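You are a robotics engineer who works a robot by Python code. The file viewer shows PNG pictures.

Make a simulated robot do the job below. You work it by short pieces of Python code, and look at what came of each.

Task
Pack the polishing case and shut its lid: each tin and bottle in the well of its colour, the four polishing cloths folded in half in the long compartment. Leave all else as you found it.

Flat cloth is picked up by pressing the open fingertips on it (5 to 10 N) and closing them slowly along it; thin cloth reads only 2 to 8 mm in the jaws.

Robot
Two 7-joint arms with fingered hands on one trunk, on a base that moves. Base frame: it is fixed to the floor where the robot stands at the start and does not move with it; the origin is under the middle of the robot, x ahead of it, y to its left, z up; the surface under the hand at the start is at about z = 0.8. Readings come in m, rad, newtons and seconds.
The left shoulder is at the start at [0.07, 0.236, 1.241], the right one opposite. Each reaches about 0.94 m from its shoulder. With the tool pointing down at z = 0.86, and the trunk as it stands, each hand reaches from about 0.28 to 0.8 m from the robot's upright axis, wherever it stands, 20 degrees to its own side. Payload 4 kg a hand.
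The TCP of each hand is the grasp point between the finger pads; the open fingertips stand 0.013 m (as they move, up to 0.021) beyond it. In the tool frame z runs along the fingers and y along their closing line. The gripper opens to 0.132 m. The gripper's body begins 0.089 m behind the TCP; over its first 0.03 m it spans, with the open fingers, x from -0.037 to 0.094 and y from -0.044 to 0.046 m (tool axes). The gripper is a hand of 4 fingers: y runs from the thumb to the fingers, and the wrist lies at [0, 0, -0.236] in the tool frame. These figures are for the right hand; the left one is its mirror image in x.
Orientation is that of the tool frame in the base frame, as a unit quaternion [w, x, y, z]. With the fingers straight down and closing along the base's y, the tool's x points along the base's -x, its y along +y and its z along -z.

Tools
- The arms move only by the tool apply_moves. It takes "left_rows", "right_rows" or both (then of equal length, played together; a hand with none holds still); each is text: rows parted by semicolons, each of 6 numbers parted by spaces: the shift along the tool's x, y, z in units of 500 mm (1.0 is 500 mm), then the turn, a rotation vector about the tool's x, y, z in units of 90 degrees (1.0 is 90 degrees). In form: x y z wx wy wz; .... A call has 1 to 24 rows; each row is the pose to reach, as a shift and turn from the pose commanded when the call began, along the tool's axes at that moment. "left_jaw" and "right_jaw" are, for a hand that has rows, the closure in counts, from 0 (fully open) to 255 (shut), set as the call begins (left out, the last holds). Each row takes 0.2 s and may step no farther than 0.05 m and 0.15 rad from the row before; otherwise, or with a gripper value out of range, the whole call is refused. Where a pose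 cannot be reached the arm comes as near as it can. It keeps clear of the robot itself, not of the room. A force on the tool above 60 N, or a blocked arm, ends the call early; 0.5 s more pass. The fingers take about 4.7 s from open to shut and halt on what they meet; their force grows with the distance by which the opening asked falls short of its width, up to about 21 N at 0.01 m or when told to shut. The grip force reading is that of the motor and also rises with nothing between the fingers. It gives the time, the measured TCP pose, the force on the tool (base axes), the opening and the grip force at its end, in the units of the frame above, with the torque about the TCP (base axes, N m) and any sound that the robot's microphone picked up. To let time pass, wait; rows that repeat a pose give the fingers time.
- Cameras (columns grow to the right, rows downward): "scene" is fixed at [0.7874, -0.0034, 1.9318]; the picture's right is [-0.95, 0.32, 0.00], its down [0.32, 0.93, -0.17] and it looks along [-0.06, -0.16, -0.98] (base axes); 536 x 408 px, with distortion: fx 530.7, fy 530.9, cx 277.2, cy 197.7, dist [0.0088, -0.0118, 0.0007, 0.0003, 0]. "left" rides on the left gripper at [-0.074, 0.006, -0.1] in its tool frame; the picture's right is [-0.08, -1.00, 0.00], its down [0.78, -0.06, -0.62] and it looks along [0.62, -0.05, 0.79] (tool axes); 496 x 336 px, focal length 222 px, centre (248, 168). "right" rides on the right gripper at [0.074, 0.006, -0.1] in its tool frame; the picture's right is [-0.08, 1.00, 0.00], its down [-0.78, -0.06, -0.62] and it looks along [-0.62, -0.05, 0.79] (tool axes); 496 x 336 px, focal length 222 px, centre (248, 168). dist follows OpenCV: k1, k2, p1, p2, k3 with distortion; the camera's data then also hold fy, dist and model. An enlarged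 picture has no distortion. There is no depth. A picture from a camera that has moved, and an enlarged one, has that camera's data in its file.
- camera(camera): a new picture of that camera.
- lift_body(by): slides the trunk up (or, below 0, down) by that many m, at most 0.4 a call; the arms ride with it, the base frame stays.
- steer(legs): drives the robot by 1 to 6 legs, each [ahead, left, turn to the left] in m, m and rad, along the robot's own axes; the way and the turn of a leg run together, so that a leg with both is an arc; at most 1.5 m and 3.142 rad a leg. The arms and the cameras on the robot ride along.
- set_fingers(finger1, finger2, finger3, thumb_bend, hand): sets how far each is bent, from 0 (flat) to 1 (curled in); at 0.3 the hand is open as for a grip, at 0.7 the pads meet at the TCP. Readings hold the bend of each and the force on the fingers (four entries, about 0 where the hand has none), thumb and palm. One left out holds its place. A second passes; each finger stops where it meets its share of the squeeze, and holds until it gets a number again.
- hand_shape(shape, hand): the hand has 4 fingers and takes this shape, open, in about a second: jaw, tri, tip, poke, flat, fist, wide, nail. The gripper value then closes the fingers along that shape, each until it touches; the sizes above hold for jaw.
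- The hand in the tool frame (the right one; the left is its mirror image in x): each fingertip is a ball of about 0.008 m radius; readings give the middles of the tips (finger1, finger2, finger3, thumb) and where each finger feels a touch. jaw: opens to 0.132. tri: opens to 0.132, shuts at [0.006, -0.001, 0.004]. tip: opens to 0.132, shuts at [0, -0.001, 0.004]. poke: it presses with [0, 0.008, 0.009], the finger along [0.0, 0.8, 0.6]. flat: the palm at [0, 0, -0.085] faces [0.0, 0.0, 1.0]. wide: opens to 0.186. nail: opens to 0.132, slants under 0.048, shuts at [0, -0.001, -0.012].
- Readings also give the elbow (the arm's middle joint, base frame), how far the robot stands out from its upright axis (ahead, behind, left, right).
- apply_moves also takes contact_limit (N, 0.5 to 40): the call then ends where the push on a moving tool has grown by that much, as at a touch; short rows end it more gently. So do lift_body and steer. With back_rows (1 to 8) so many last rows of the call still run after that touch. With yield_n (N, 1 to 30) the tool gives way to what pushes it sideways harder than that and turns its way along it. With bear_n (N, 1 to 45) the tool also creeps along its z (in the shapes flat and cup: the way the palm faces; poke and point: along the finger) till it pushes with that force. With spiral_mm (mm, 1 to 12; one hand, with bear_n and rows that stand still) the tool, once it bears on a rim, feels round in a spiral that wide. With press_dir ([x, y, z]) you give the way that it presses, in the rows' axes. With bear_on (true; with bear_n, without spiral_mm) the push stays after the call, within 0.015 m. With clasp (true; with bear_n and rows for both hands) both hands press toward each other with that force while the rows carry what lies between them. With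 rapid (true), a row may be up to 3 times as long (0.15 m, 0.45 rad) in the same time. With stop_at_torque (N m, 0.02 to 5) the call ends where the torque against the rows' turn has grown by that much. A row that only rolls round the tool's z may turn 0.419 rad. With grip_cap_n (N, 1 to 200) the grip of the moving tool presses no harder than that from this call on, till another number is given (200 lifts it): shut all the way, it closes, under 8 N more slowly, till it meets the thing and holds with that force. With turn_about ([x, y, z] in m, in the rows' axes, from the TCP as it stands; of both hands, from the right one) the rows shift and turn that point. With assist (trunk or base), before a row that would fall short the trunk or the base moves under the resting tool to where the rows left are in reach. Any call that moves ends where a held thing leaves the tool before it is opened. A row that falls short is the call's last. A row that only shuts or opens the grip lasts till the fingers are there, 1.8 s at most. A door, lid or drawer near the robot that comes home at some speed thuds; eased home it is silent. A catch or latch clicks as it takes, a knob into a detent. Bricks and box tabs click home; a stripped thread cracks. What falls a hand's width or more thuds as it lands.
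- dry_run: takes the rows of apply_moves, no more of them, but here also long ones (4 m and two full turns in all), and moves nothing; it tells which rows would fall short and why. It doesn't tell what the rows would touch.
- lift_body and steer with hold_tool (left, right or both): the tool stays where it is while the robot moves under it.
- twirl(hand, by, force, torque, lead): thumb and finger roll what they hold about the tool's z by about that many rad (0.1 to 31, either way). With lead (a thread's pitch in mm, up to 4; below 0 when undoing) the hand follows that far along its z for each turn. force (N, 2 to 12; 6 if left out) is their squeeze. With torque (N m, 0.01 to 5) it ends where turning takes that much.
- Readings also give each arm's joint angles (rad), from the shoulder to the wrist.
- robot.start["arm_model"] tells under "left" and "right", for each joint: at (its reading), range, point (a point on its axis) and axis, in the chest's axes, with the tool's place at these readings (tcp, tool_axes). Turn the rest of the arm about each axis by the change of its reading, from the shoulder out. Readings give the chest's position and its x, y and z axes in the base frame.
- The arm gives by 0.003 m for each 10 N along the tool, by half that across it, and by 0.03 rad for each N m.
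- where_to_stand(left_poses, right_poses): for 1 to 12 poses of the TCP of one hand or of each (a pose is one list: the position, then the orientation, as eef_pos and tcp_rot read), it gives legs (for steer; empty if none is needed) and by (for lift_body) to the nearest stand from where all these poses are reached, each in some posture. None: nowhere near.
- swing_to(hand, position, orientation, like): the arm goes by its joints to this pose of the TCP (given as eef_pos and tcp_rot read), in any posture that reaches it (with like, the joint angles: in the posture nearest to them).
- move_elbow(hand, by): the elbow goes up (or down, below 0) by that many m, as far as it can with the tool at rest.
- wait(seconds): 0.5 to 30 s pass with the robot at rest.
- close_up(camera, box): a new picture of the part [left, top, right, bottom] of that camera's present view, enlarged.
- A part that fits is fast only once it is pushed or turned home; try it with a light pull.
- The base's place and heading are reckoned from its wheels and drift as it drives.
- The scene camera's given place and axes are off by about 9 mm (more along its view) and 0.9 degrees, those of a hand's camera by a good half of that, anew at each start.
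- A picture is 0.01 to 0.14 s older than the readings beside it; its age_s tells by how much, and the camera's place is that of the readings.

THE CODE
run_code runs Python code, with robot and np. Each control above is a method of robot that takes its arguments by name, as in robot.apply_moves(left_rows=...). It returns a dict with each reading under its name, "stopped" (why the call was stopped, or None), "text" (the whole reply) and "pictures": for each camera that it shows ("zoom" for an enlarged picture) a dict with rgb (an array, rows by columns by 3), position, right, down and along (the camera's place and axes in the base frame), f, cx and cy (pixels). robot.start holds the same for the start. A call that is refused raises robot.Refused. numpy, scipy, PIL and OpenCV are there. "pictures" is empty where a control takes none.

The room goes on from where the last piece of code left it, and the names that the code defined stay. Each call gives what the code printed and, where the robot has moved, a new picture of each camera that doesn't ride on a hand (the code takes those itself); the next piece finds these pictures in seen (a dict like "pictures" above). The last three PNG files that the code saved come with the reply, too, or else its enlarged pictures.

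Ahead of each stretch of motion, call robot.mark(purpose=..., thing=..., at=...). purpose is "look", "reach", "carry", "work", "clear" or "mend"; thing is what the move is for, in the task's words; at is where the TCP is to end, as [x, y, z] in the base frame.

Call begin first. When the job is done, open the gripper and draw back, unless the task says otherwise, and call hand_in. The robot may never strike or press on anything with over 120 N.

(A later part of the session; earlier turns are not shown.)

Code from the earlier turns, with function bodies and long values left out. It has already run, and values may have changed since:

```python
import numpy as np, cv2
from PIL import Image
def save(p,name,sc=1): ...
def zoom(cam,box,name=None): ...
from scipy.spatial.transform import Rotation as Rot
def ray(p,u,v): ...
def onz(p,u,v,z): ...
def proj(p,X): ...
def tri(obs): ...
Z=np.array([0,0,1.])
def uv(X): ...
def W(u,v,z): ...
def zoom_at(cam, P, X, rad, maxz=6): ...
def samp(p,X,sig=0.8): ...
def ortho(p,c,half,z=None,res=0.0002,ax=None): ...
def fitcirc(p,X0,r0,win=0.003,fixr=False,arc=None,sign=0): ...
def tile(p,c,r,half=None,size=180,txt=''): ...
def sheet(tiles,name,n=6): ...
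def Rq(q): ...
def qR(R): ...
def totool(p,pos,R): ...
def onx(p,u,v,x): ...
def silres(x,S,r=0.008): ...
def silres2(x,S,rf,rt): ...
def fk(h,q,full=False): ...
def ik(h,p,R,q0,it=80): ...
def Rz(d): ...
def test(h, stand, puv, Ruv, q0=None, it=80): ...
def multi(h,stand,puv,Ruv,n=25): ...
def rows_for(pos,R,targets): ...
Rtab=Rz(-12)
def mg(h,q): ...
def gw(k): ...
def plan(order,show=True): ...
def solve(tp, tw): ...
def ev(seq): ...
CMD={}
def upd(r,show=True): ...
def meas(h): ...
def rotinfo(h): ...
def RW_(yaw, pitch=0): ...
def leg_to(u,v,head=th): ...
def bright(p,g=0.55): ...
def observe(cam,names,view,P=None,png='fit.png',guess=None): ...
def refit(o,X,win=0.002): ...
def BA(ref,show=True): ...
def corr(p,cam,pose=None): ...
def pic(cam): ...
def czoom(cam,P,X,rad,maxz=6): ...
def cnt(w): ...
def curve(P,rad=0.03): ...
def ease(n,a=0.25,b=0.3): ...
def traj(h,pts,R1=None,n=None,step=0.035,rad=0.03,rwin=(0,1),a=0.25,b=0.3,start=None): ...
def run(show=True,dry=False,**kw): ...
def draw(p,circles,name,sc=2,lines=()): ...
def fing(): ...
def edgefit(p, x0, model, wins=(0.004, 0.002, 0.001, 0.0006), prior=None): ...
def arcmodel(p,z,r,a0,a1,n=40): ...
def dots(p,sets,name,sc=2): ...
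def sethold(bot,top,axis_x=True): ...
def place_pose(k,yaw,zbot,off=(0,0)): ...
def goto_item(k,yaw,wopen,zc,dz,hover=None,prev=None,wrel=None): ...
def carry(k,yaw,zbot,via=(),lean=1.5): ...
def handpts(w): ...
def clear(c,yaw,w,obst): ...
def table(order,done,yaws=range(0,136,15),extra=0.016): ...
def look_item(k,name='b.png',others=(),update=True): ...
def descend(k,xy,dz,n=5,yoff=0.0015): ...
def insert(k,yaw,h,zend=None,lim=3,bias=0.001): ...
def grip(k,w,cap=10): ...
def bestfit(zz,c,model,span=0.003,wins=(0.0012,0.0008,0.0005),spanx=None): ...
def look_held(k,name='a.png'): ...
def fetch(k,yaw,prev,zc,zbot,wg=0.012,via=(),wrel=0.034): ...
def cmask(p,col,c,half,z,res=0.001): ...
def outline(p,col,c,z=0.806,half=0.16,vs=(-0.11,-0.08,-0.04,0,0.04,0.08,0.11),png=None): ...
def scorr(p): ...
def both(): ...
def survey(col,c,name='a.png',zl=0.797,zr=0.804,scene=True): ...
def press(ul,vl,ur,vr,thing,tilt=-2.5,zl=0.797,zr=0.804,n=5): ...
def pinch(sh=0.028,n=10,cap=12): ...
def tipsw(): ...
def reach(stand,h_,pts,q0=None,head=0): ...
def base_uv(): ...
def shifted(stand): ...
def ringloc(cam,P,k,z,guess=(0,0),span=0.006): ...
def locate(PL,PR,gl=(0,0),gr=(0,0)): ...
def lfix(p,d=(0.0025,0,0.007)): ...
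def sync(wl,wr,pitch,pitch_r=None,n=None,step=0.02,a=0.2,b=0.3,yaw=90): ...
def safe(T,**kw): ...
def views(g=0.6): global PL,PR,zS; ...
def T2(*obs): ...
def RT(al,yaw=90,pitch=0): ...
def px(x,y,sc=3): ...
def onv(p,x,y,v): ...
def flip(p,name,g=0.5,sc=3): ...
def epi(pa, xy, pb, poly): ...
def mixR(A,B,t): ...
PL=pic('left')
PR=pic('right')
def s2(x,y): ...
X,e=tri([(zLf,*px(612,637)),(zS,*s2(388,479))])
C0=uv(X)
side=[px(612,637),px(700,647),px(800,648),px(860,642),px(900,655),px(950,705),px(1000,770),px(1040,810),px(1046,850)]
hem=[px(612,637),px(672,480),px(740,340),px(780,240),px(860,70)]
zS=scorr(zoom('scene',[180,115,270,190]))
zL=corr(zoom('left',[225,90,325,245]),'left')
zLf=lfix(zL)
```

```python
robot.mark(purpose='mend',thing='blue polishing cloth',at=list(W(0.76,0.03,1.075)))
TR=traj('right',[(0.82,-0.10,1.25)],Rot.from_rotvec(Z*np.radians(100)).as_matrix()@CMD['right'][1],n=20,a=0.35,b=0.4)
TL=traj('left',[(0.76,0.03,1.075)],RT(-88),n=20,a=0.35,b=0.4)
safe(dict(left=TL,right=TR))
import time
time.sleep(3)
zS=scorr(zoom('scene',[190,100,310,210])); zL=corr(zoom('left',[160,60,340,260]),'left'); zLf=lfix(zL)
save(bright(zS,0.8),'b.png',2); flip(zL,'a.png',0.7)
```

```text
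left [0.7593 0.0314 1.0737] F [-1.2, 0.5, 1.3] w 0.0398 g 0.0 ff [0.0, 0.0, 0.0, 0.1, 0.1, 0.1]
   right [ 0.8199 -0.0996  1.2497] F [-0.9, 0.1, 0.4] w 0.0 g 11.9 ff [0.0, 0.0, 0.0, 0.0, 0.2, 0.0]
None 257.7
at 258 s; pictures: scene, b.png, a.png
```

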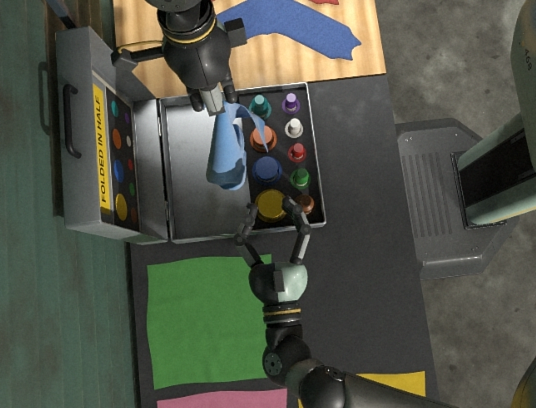

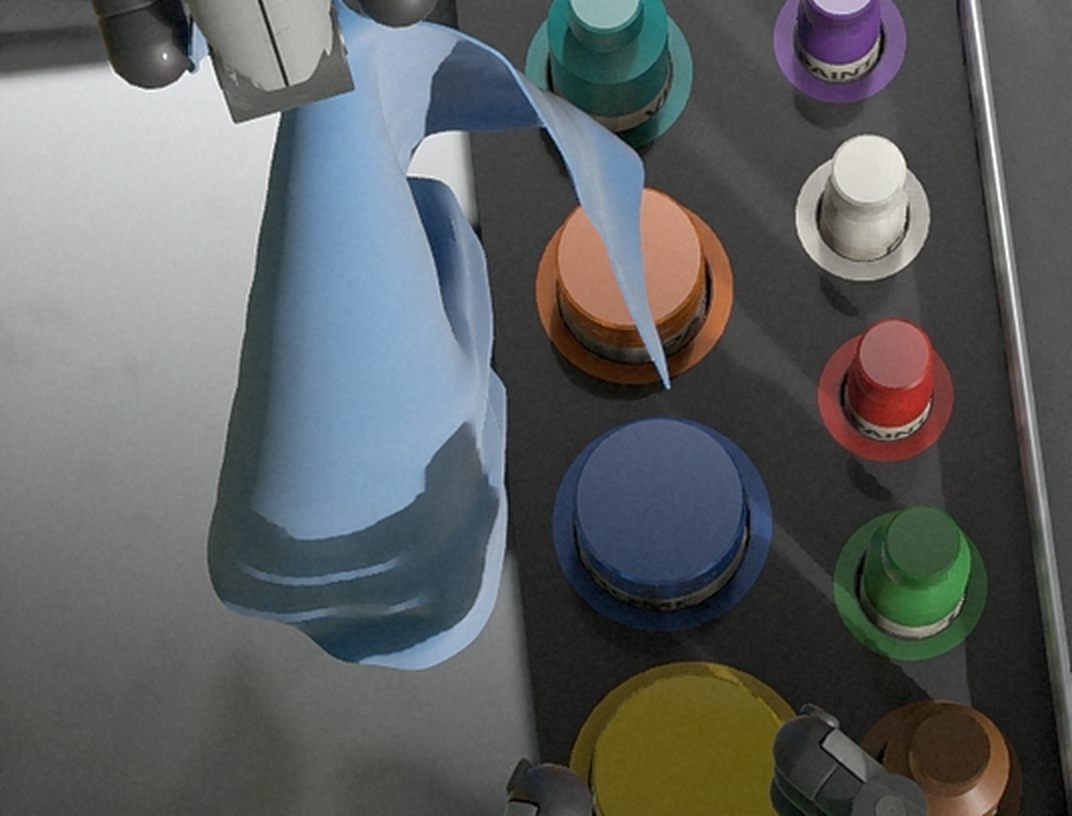

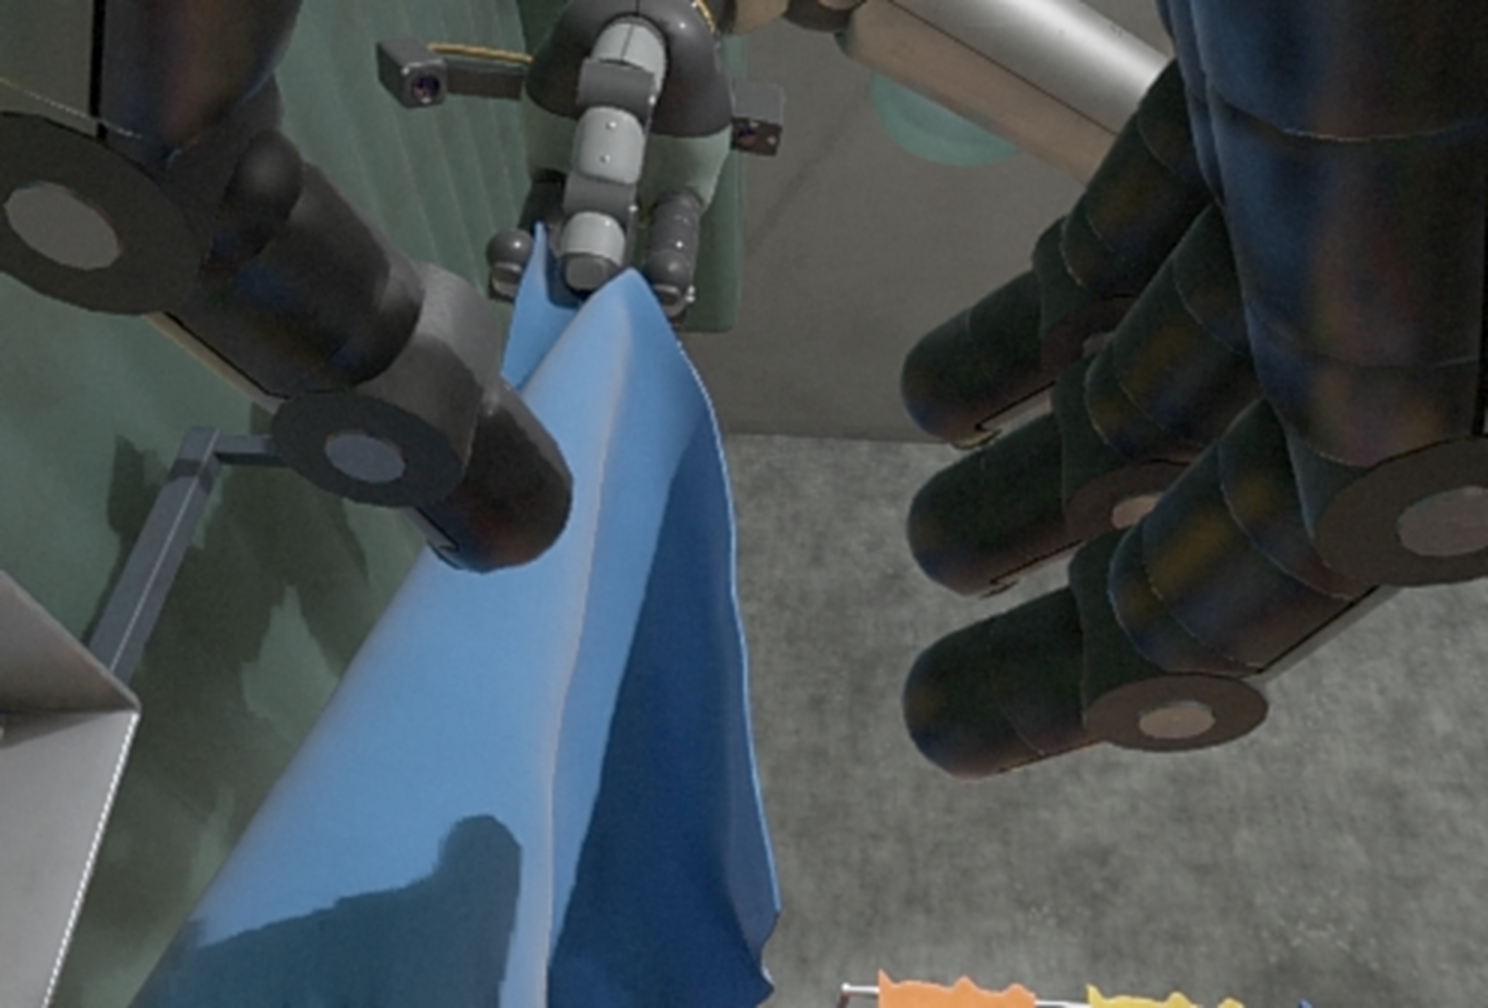

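```python
X,e=tri([(zLf,*px(779,912)),(zS,*s2(668,388))]); C0=uv(X); print('corner',C0,e, np.linalg.norm(C0-uv(meas('right')[0])))
hem=[px(779,912),px(762,800),px(747,690),px(735,560),px(720,440),px(680,340)]
for xy in((650,352),(625,300),(600,240),(575,180),(545,122)): print('hem',epi(zS,s2(*xy),zLf,hem))
X,e=tri([(zLf,*px(762,962)),(zS,*s2(642,260))]); print('side',uv(X),e)
for z in(1.0,1.03): print(uv(onz(zS,*s2(490,600),z)),uv(onz(zS,*s2(420,668),z)))
zS2=scorr(zoom('scene',[190,100,310,210])); zL2=corr(zoom('left',[160,60,340,260]),'left')
print(np.abs(zS2['rgb'].astype(int)-zS['rgb']).mean())
Image.fromarray(cv2.resize((0.5*zL2['rgb']+0.5*zL['rgb']).astype(np.uint8),None,fx=2,fy=2)).rotate(180).save('a.png')
```

```text
corner [ 0.7543 -0.0692  1.0597] [0.0, 0.0] 0.2033154418870502
hem (array([ 0.7576, -0.0739,  1.0753]), np.float64(0.0))
hem (array([ 0.7619, -0.0804,  1.0966]), np.float64(0.0))
hem (array([ 0.7658, -0.0877,  1.119 ]), np.float64(0.0))
hem (array([ 0.7695, -0.0942,  1.1423]), np.float64(0.0))
hem (array([ 0.7741, -0.099 ,  1.1672]), np.float64(0.0))
side [ 0.757  -0.1006  1.0579] [0.0002, 0.0002]
[ 0.8024 -0.0375  1.    ] [ 0.821  -0.0228  1.    ]
[ 0.8012 -0.0311  1.03  ] [ 0.8192 -0.0168  1.03  ]
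1.9322947151497414
at 258 s; pictures: a.png
```

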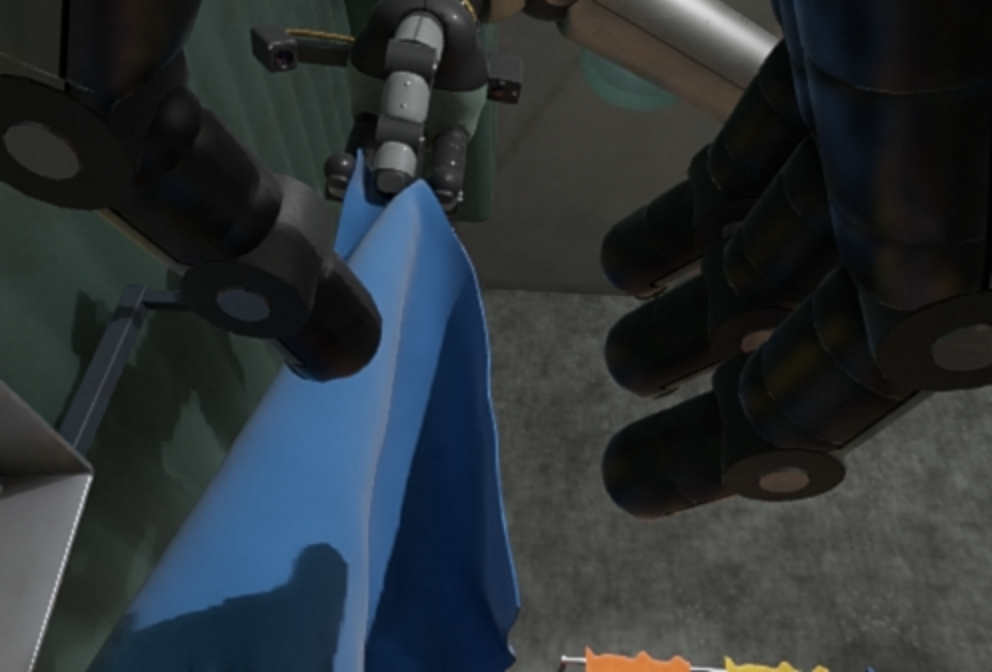

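```python
zt=np.array([0.30,-0.92,-0.26]); zt/=np.linalg.norm(zt); xt=np.array([0.19,-0.29,0.94]); xt-=zt*(xt@zt); xt/=np.linalg.norm(xt)
R1=Rtab@np.column_stack([xt,np.cross(zt,xt),zt]); print(np.degrees(np.linalg.norm(Rot.from_matrix(CMD['left'][1].T@R1).as_rotvec())))
pin=np.array([0.7573,-0.0888-0.0015,1.0735])-0.004*zt
robot.mark(purpose='mend',thing='blue polishing cloth',at=list(W(*pin)))
safe(dict(left=traj('left',[pin-0.06*zt,pin],R1,n=8,rwin=(0,0.6))),left_jaw=cnt(0.026))
zL=corr(zoom('left',[160,60,340,260]),'left'); flip(zL,'a.png',0.7)
zS=scorr(zoom('scene',[215,120,305,200])); save(bright(zS,0.8),'b.png',2)
```

```text
23.44301372853682
   left [ 0.7556 -0.0846  1.0738] F [-0.5, 0.9, 1.1] w 0.0257 g 0.0 ff [0.0, 0.0, 0.0, 0.0, 0.1, 0.0]
   right [ 0.8189 -0.0988  1.2495] F [-0.9, 0.3, 0.4] w 0.0 g 12.2 ff [0.0, 0.0, 0.0, 0.0, 0.0, 0.1]
None 259.9
at 260 s; pictures: scene, a.png, b.png
```

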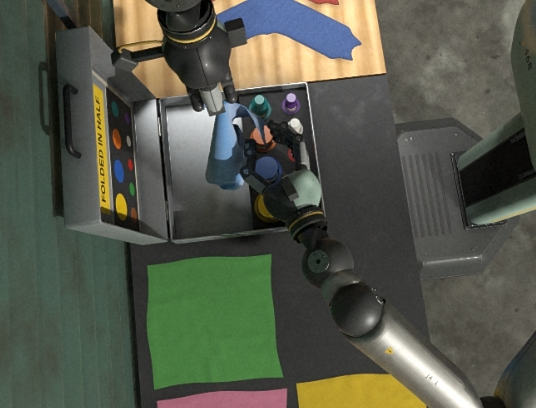

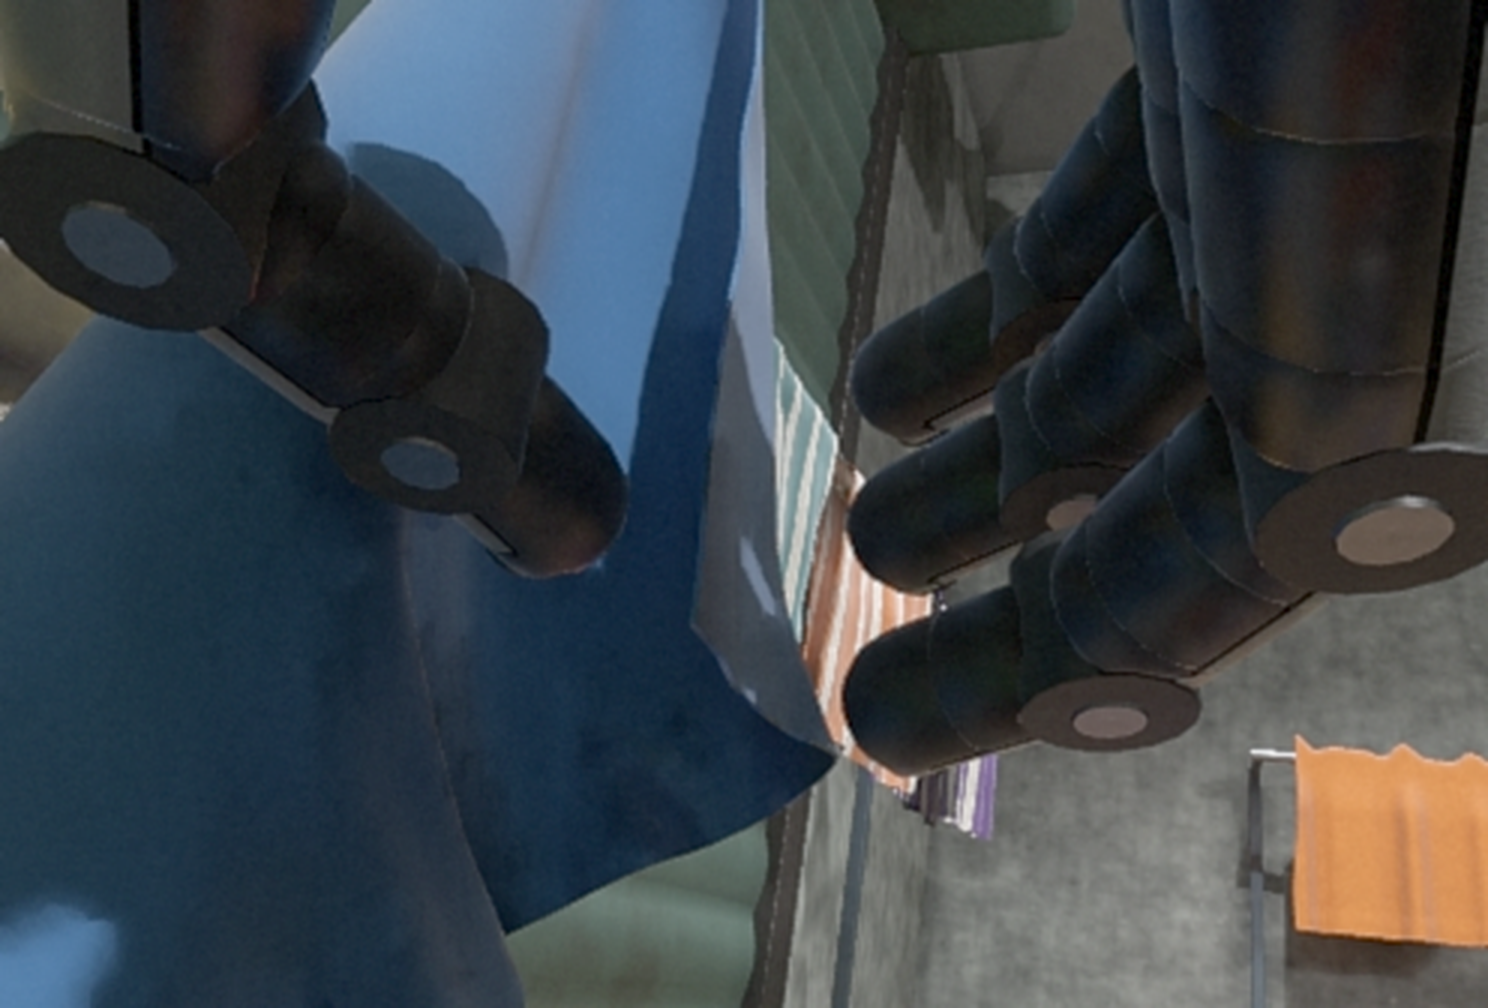

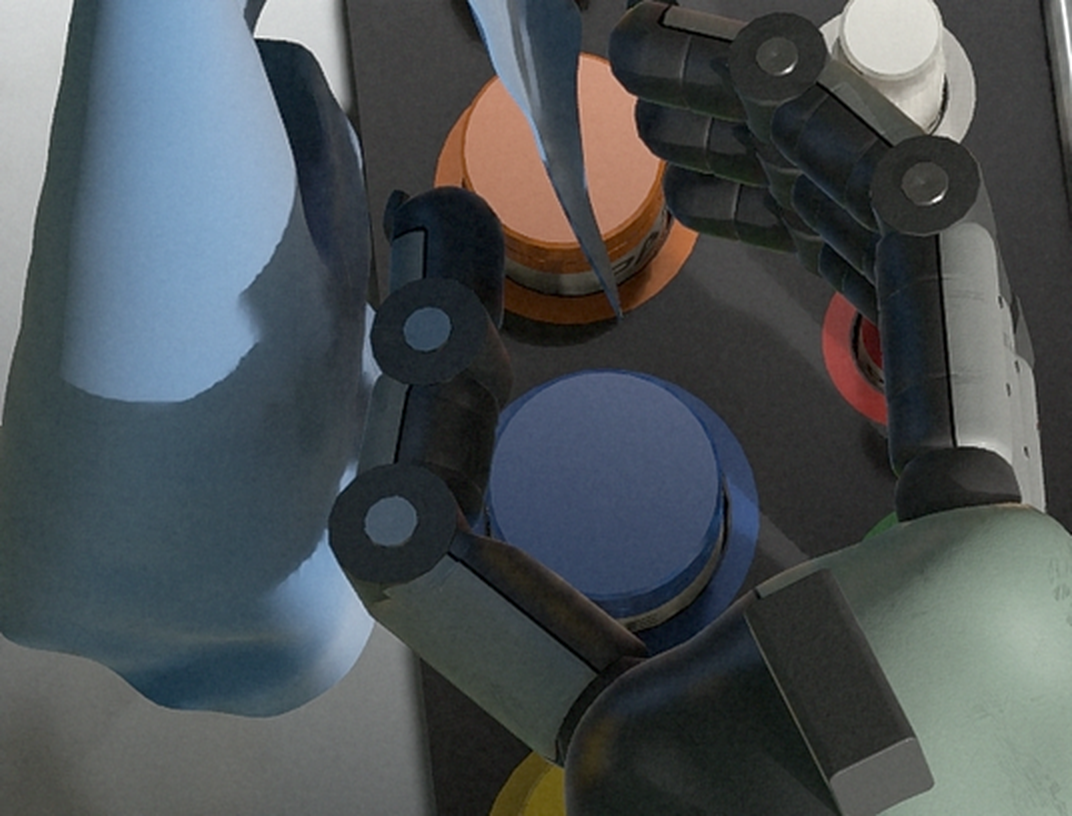

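```python
r=upd(robot.set_fingers(finger1=0.67,finger2=0.76,finger3=0.67,thumb_bend=0.74,hand='left'),False); both(); print(r['left_bend'],r['left_fingertips'],r['stopped'])
zL=corr(zoom('left',[160,60,340,260]),'left'); flip(zL,'a.png',0.5)
```

```text
left [ 0.7554 -0.0847  1.0739] F [-0.6, 0.8, 1.1] w 0.017 g 0.1 ff [0.0, 0.1, 0.0, 0.1, 0.0, 0.0]
   right [ 0.8192 -0.0989  1.2494] F [-1.0, 0.2, 0.3] w 0.0 g 12.0 ff [0.0, 0.0, 0.0, 0.1, 0.1, 0.0]
[0.67, 0.71, 0.67, 0.69] [[-0.0239, 0.013, 0.0044], [-0.0001, 0.0087, 0.0021], [0.0231, 0.0138, 0.0051], [-0.0001, -0.0089, 0.0022]] None
at 261 s; pictures: scene, a.png
```

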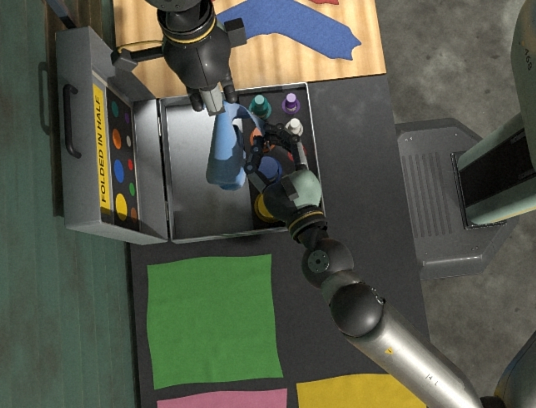

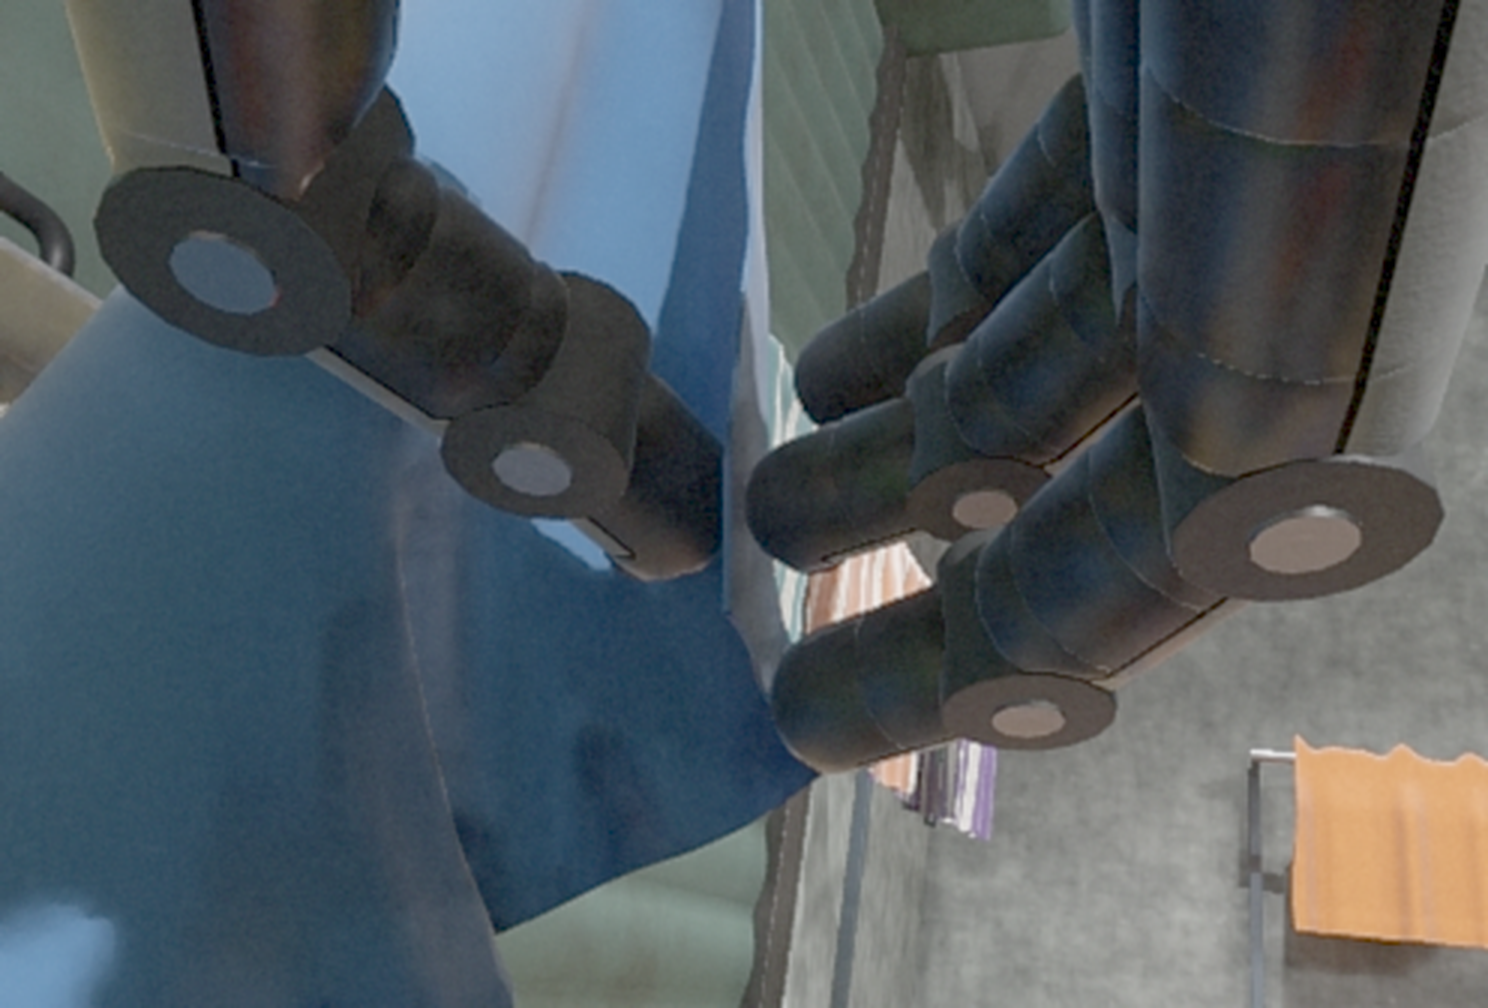

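```python
r=run(left=[CMD['left']]*2,left_jaw=255,grip_cap_n=12,show=False); both(); print(r['stopped'],r['left_fingertips'],r['left_bend'],r['clock'])
zL=corr(zoom('left',[160,60,340,260]),'left'); flip(zL,'a.png',0.5)
```

```text
left [ 0.7554 -0.0847  1.0739] F [-0.5, 0.8, 1.2] w 0.0 g 11.8 ff [0.0, 0.0, 0.1, 0.0, 0.1, 0.0]
   right [ 0.8192 -0.0989  1.2494] F [-1.0, 0.3, 0.4] w 0.0 g 11.9 ff [0.1, 0.1, 0.0, 0.1, 0.1, 0.1]
None [[-0.0231, 0.0007, 0.0021], [-0.0001, 0.0132, 0.0058], [0.023, -0.0011, 0.0025], [-0.0006, -0.0044, 0.001]] [0.74, 0.67, 0.74, 0.73] 262.9
at 263 s; pictures: scene, a.png
```

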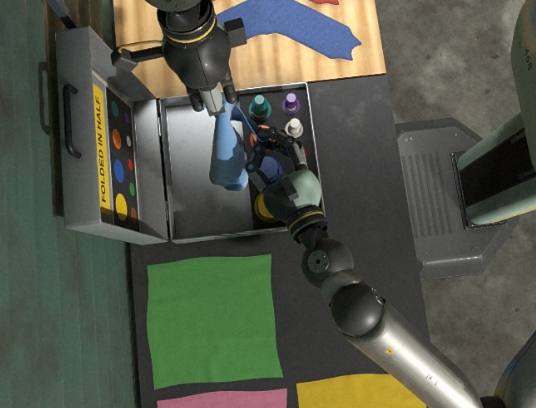

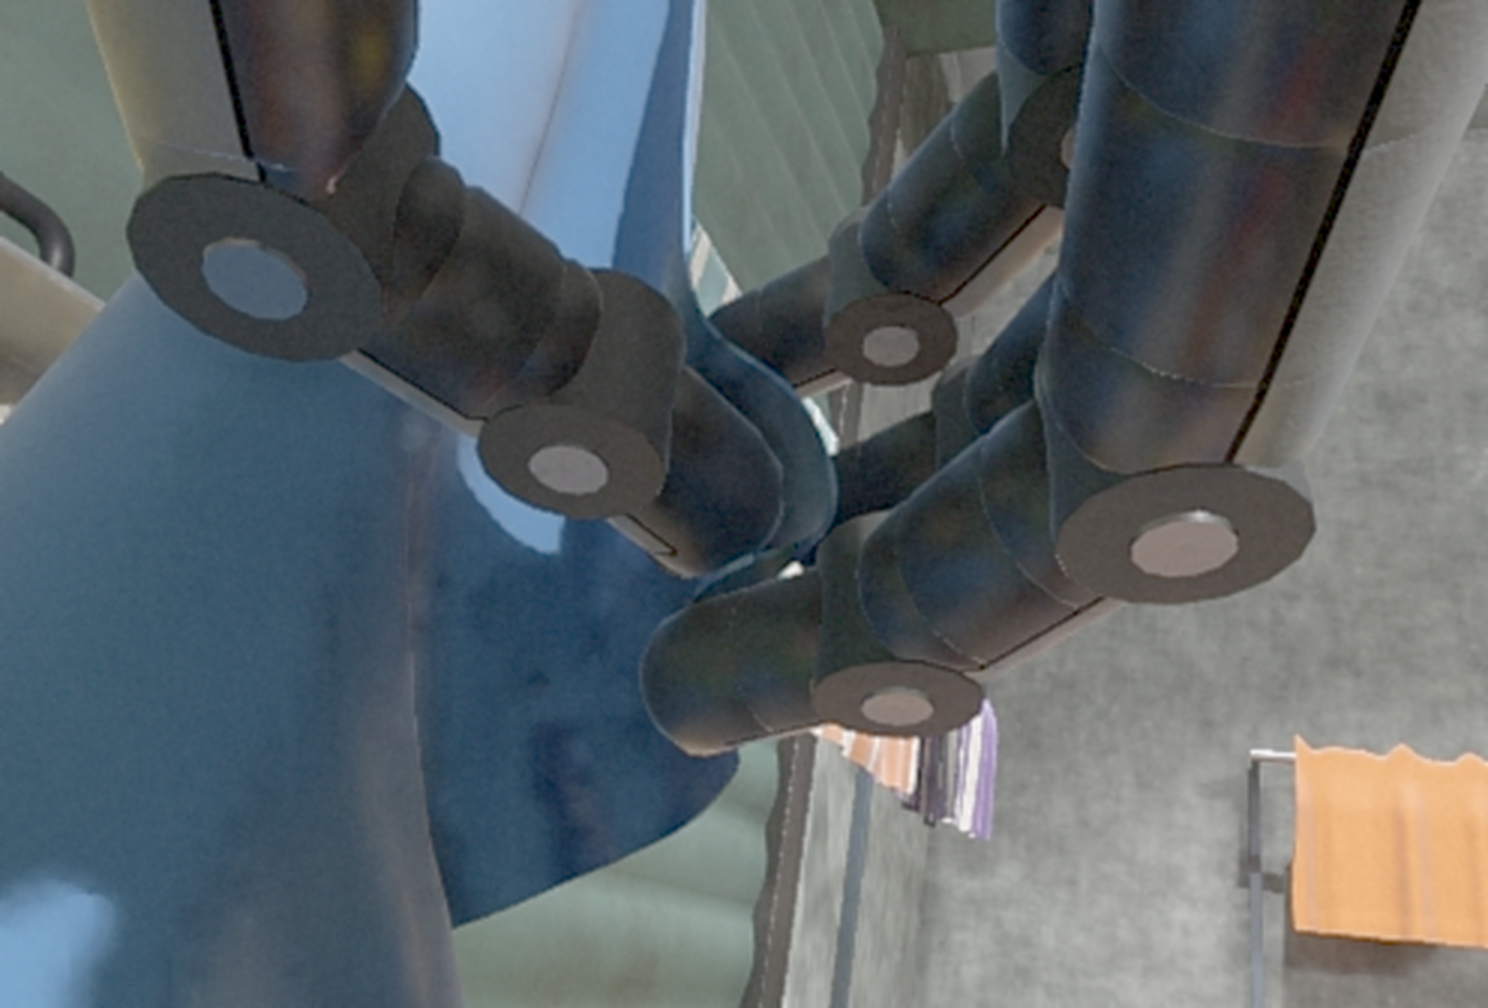

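```python
robot.mark(purpose='carry',thing='blue polishing cloth',at=list(W(0.84,-0.208,1.125)))
TR=traj('right',[(0.83,-0.175,1.215),(0.84,-0.208,1.125)],RW_(90,0),n=19,a=0.25,b=0.35,rad=0.06)
TL=traj('left',[(0.795,-0.045,1.10),(0.838,-0.024,1.118)],RW_(90,0),n=19,a=0.25,b=0.35,rad=0.04)
print([round(float(np.linalg.norm(a[0]-b[0])),3) for a,b in zip(TL,TR)])
safe(dict(left=TL,right=TR))
for h_ in('left','right'):
    r=upd(robot.set_fingers(finger1=0.66,finger3=0.66,hand=h_),False); print(r[h_+'_bend'],r[h_+'_fingertips'],r['stopped'])
views(0.65)
```

```text
[0.186, 0.184, 0.18, 0.176, 0.171, 0.168, 0.166, 0.164, 0.164, 0.164, 0.166, 0.168, 0.17, 0.173, 0.176, 0.18, 0.182, 0.184, 0.184]
   left [ 0.837  -0.0221  1.1174] F [0.0, -0.1, 0.1] w 0.0 g 11.9 ff [0.0, 0.1, 0.0, 0.0, 0.0, 0.0]
   right [ 0.8396 -0.208   1.1257] F [-1.1, 0.3, 0.5] w 0.0 g 12.3 ff [0.0, 0.0, 0.0, 0.0, 0.0, 0.0]
None 268.0
[0.69, 0.66, 0.68, 0.71] [[-0.0229, 0.0105, 0.0044], [0.0004, 0.0141, 0.0056], [0.0238, 0.0124, 0.0057], [-0.0003, -0.0024, 0.0008]] None
[0.7, 0.68, 0.72, 0.7] [[0.0227, 0.009, 0.0039], [0.0, 0.0084, 0.0088], [-0.0227, 0.0047, 0.0023], [-0.0004, -0.0044, 0.0035]] None
at 271 s; pictures: scene, b.png, c.png, a.png
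```

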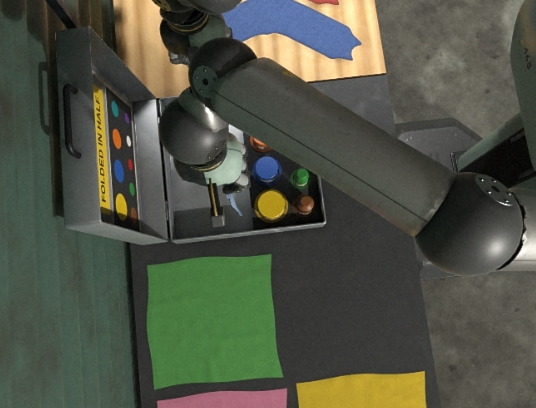

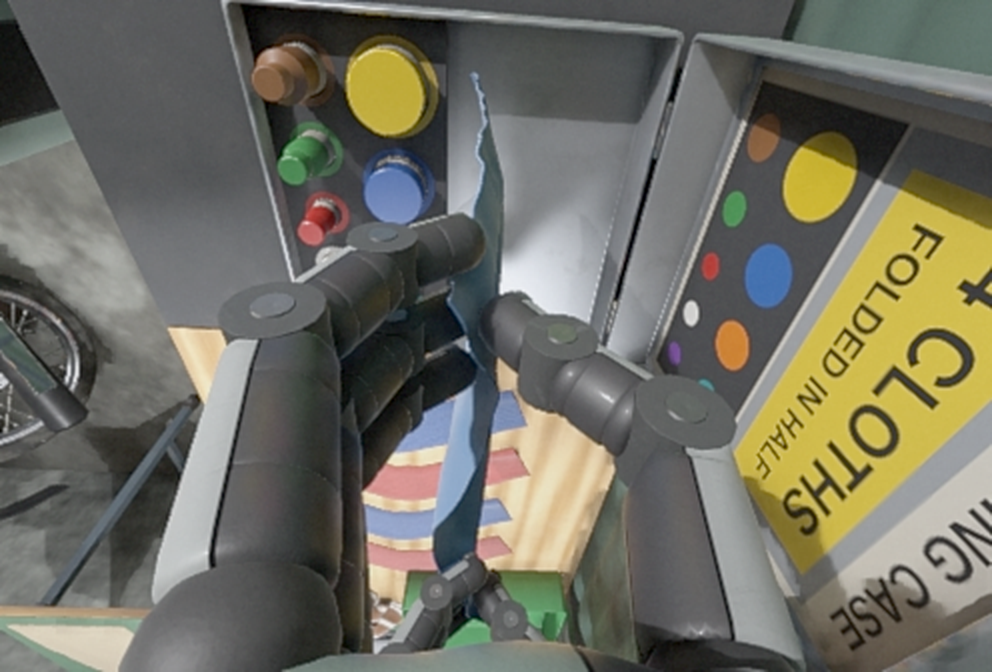

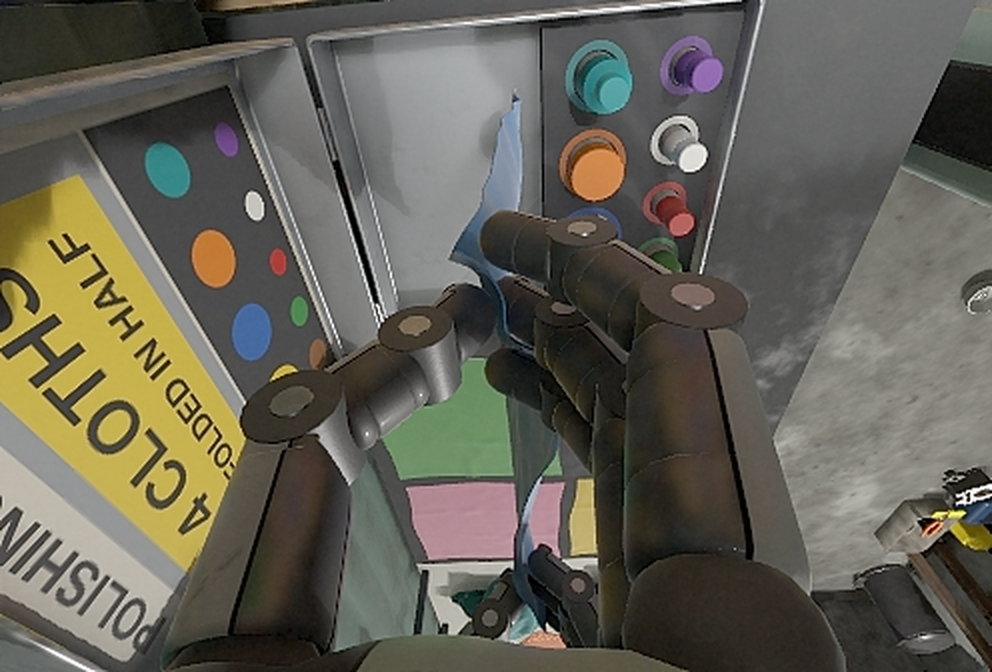

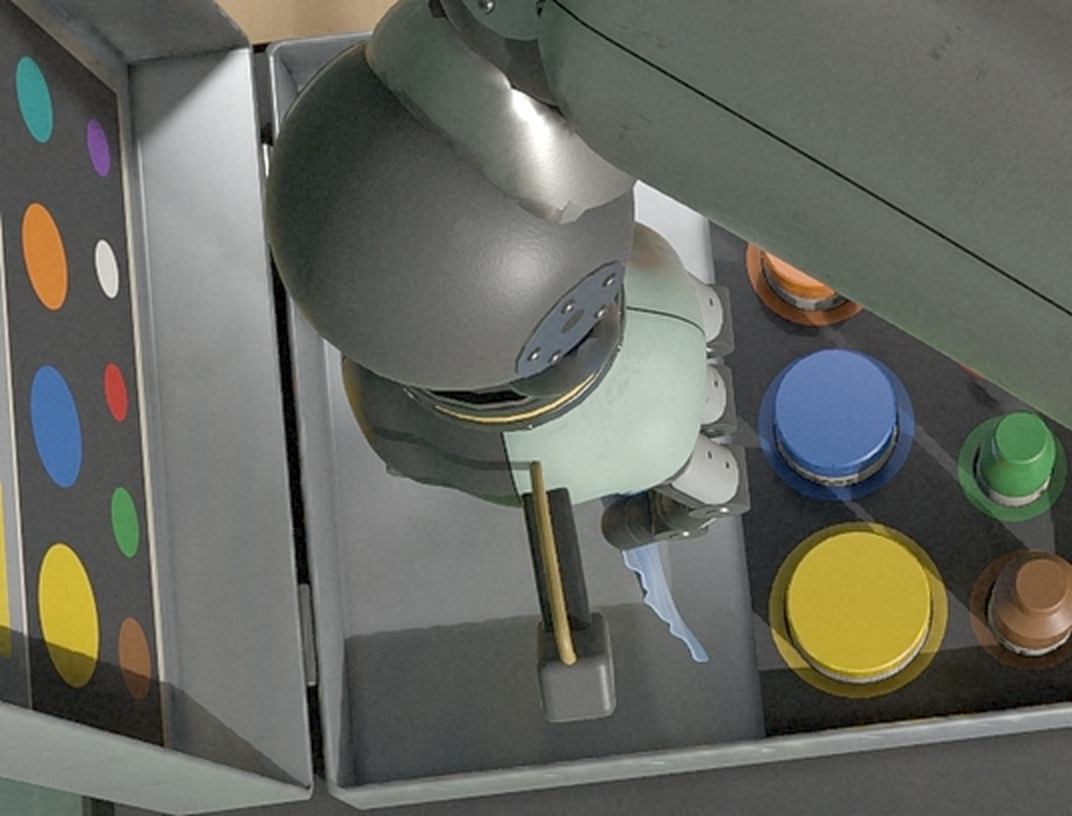

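```python
PLf=lfix(PL)
X,e=tri([(PLf,*s2(475,74)),(zS,*s2(705,661))]); print('left bottom',uv(X),e)
for z in(0.86,0.875,0.89): print(z,uv(onz(PR,*s2(515,93),z)),uv(onz(PLf,*s2(475,74),z)),uv(onz(zS,*s2(705,661),z)))
zR=corr(zoom('right',[205,30,305,190]),'right'); save(bright(zR,0.6),'c.png',2)
zL=corr(zoom('left',[195,25,295,185]),'left'); save(bright(zL,0.6),'b.png',2)
o=locate(PL,PR); print(o)
```

```text
left bottom [0.8205 0.0021 0.8393] [0.0012, 0.0012]
0.86 [ 0.8202 -0.2244  0.86  ] [0.8213 0.006  0.86  ] [0.8192 0.0039 0.86  ]
0.875 [ 0.8204 -0.2268  0.875 ] [0.8218 0.008  0.875 ] [0.8185 0.0062 0.875 ]
0.89 [ 0.8207 -0.2292  0.89  ] [0.8222 0.01   0.89  ] [0.8177 0.0084 0.89  ]
right teal [-0.0023  0.0003] 1.0
right purple [-0.0028  0.0006] 1.0
left yellow [-0.0023  0.0004] 1.0
left brown [-0.0023  0.0004] 0.97
{'right': array([-0.0026,  0.0004]), 'left': array([-0.0023,  0.0004])}
at 272 s; pictures: c.png, b.png, a.png
```

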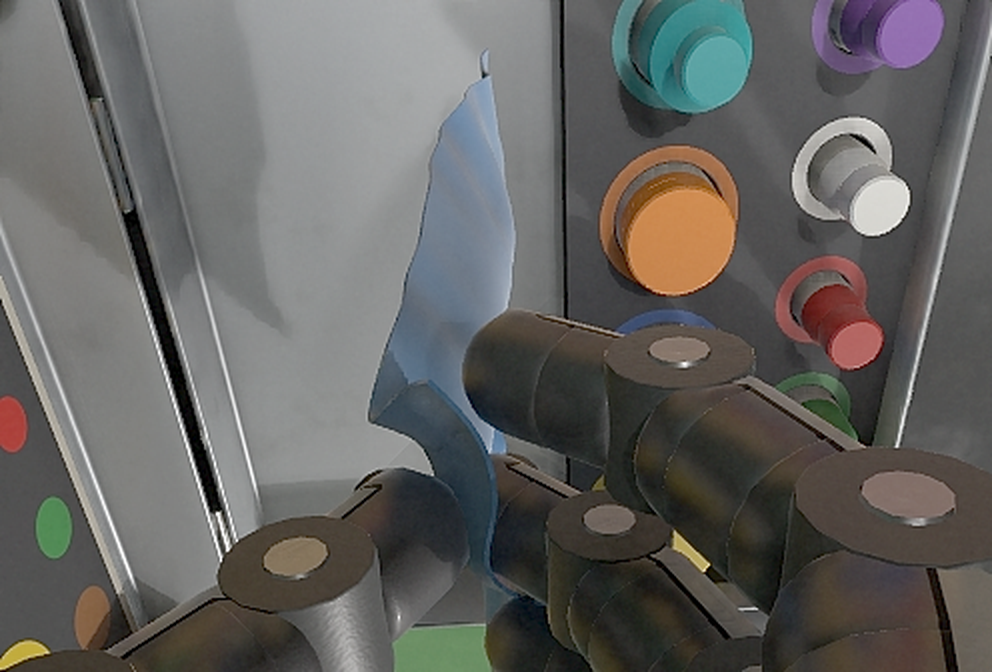

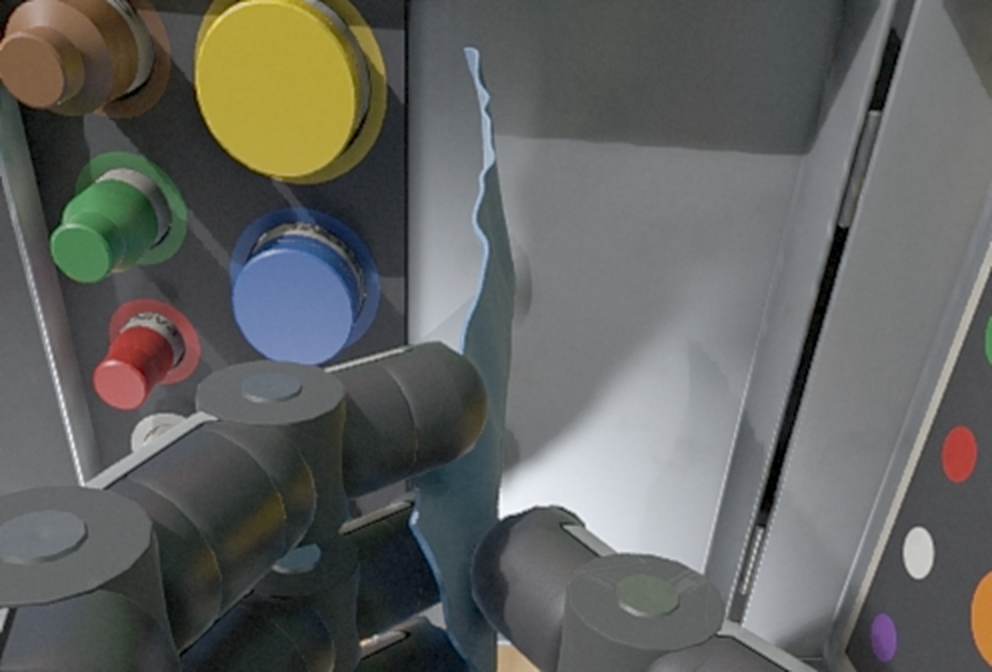

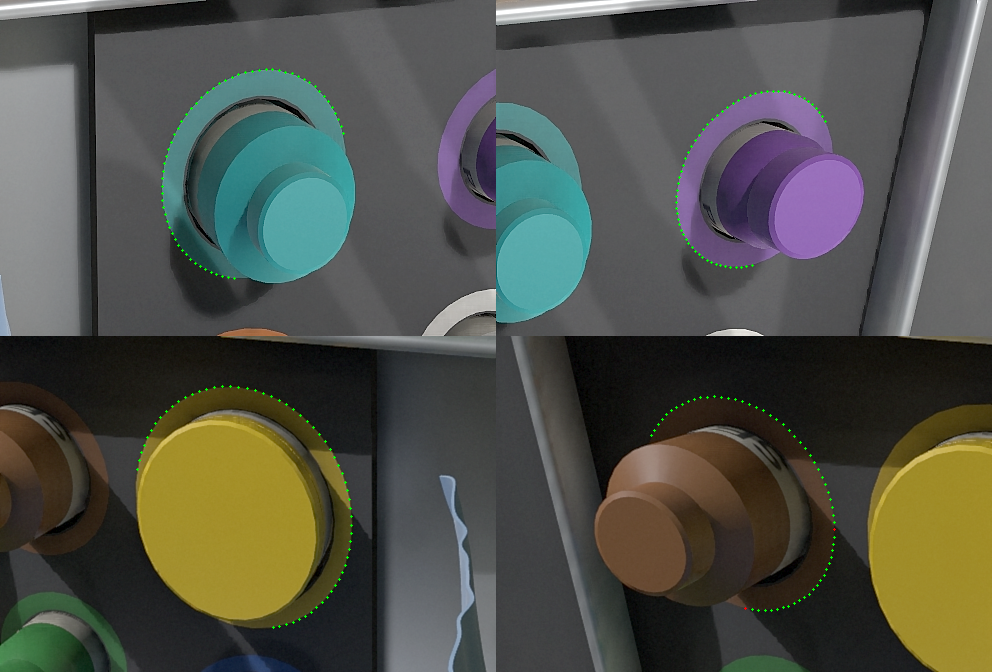

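```python
def sfold(pts,vl_,vr_,n=None,step=0.02,a=0.2,b=0.3,dl=(0,0),dr=(0,0)):
    # pts: (u,z,pitch) in the right hand's frame
    wl=[(u-0.001+dl[0],vl_,z-0.007+dl[1]) for u,z,p in pts]; wr=[(u+dr[0],vr_,z+dr[1]) for u,z,p in pts]
    return sync(wl,wr,[p for u,z,p in pts],n=n,step=step,a=a,b=b)
vl_,vr_=-0.0245,-0.213
robot.mark(purpose='work',thing='blue polishing cloth',at=list(W(0.948,vr_,0.938)))
T=sfold([(0.828,1.078,0),(0.833,1.057,0),(0.854,1.034,3),(0.894,0.994,10),(0.948,0.938,18)],vl_,vr_,step=0.018)
print(len(T['left']))
safe(T)
views(0.65)
```

```text
18
   left [ 0.9474 -0.0229  0.9314] F [0.4, 0.3, 0.1] w 0.0136 g 0.2 ff [0.0, 0.0, 0.0, 0.0, 0.1, 0.0]
   right [ 0.9479 -0.2131  0.9376] F [-0.9, 0.6, 0.7] w 0.014 g 0.0 ff [0.1, 0.0, 0.1, 0.1, 0.1, 0.0]
None 276.4
at 277 s; pictures: scene, b.png, c.png, a.png
```

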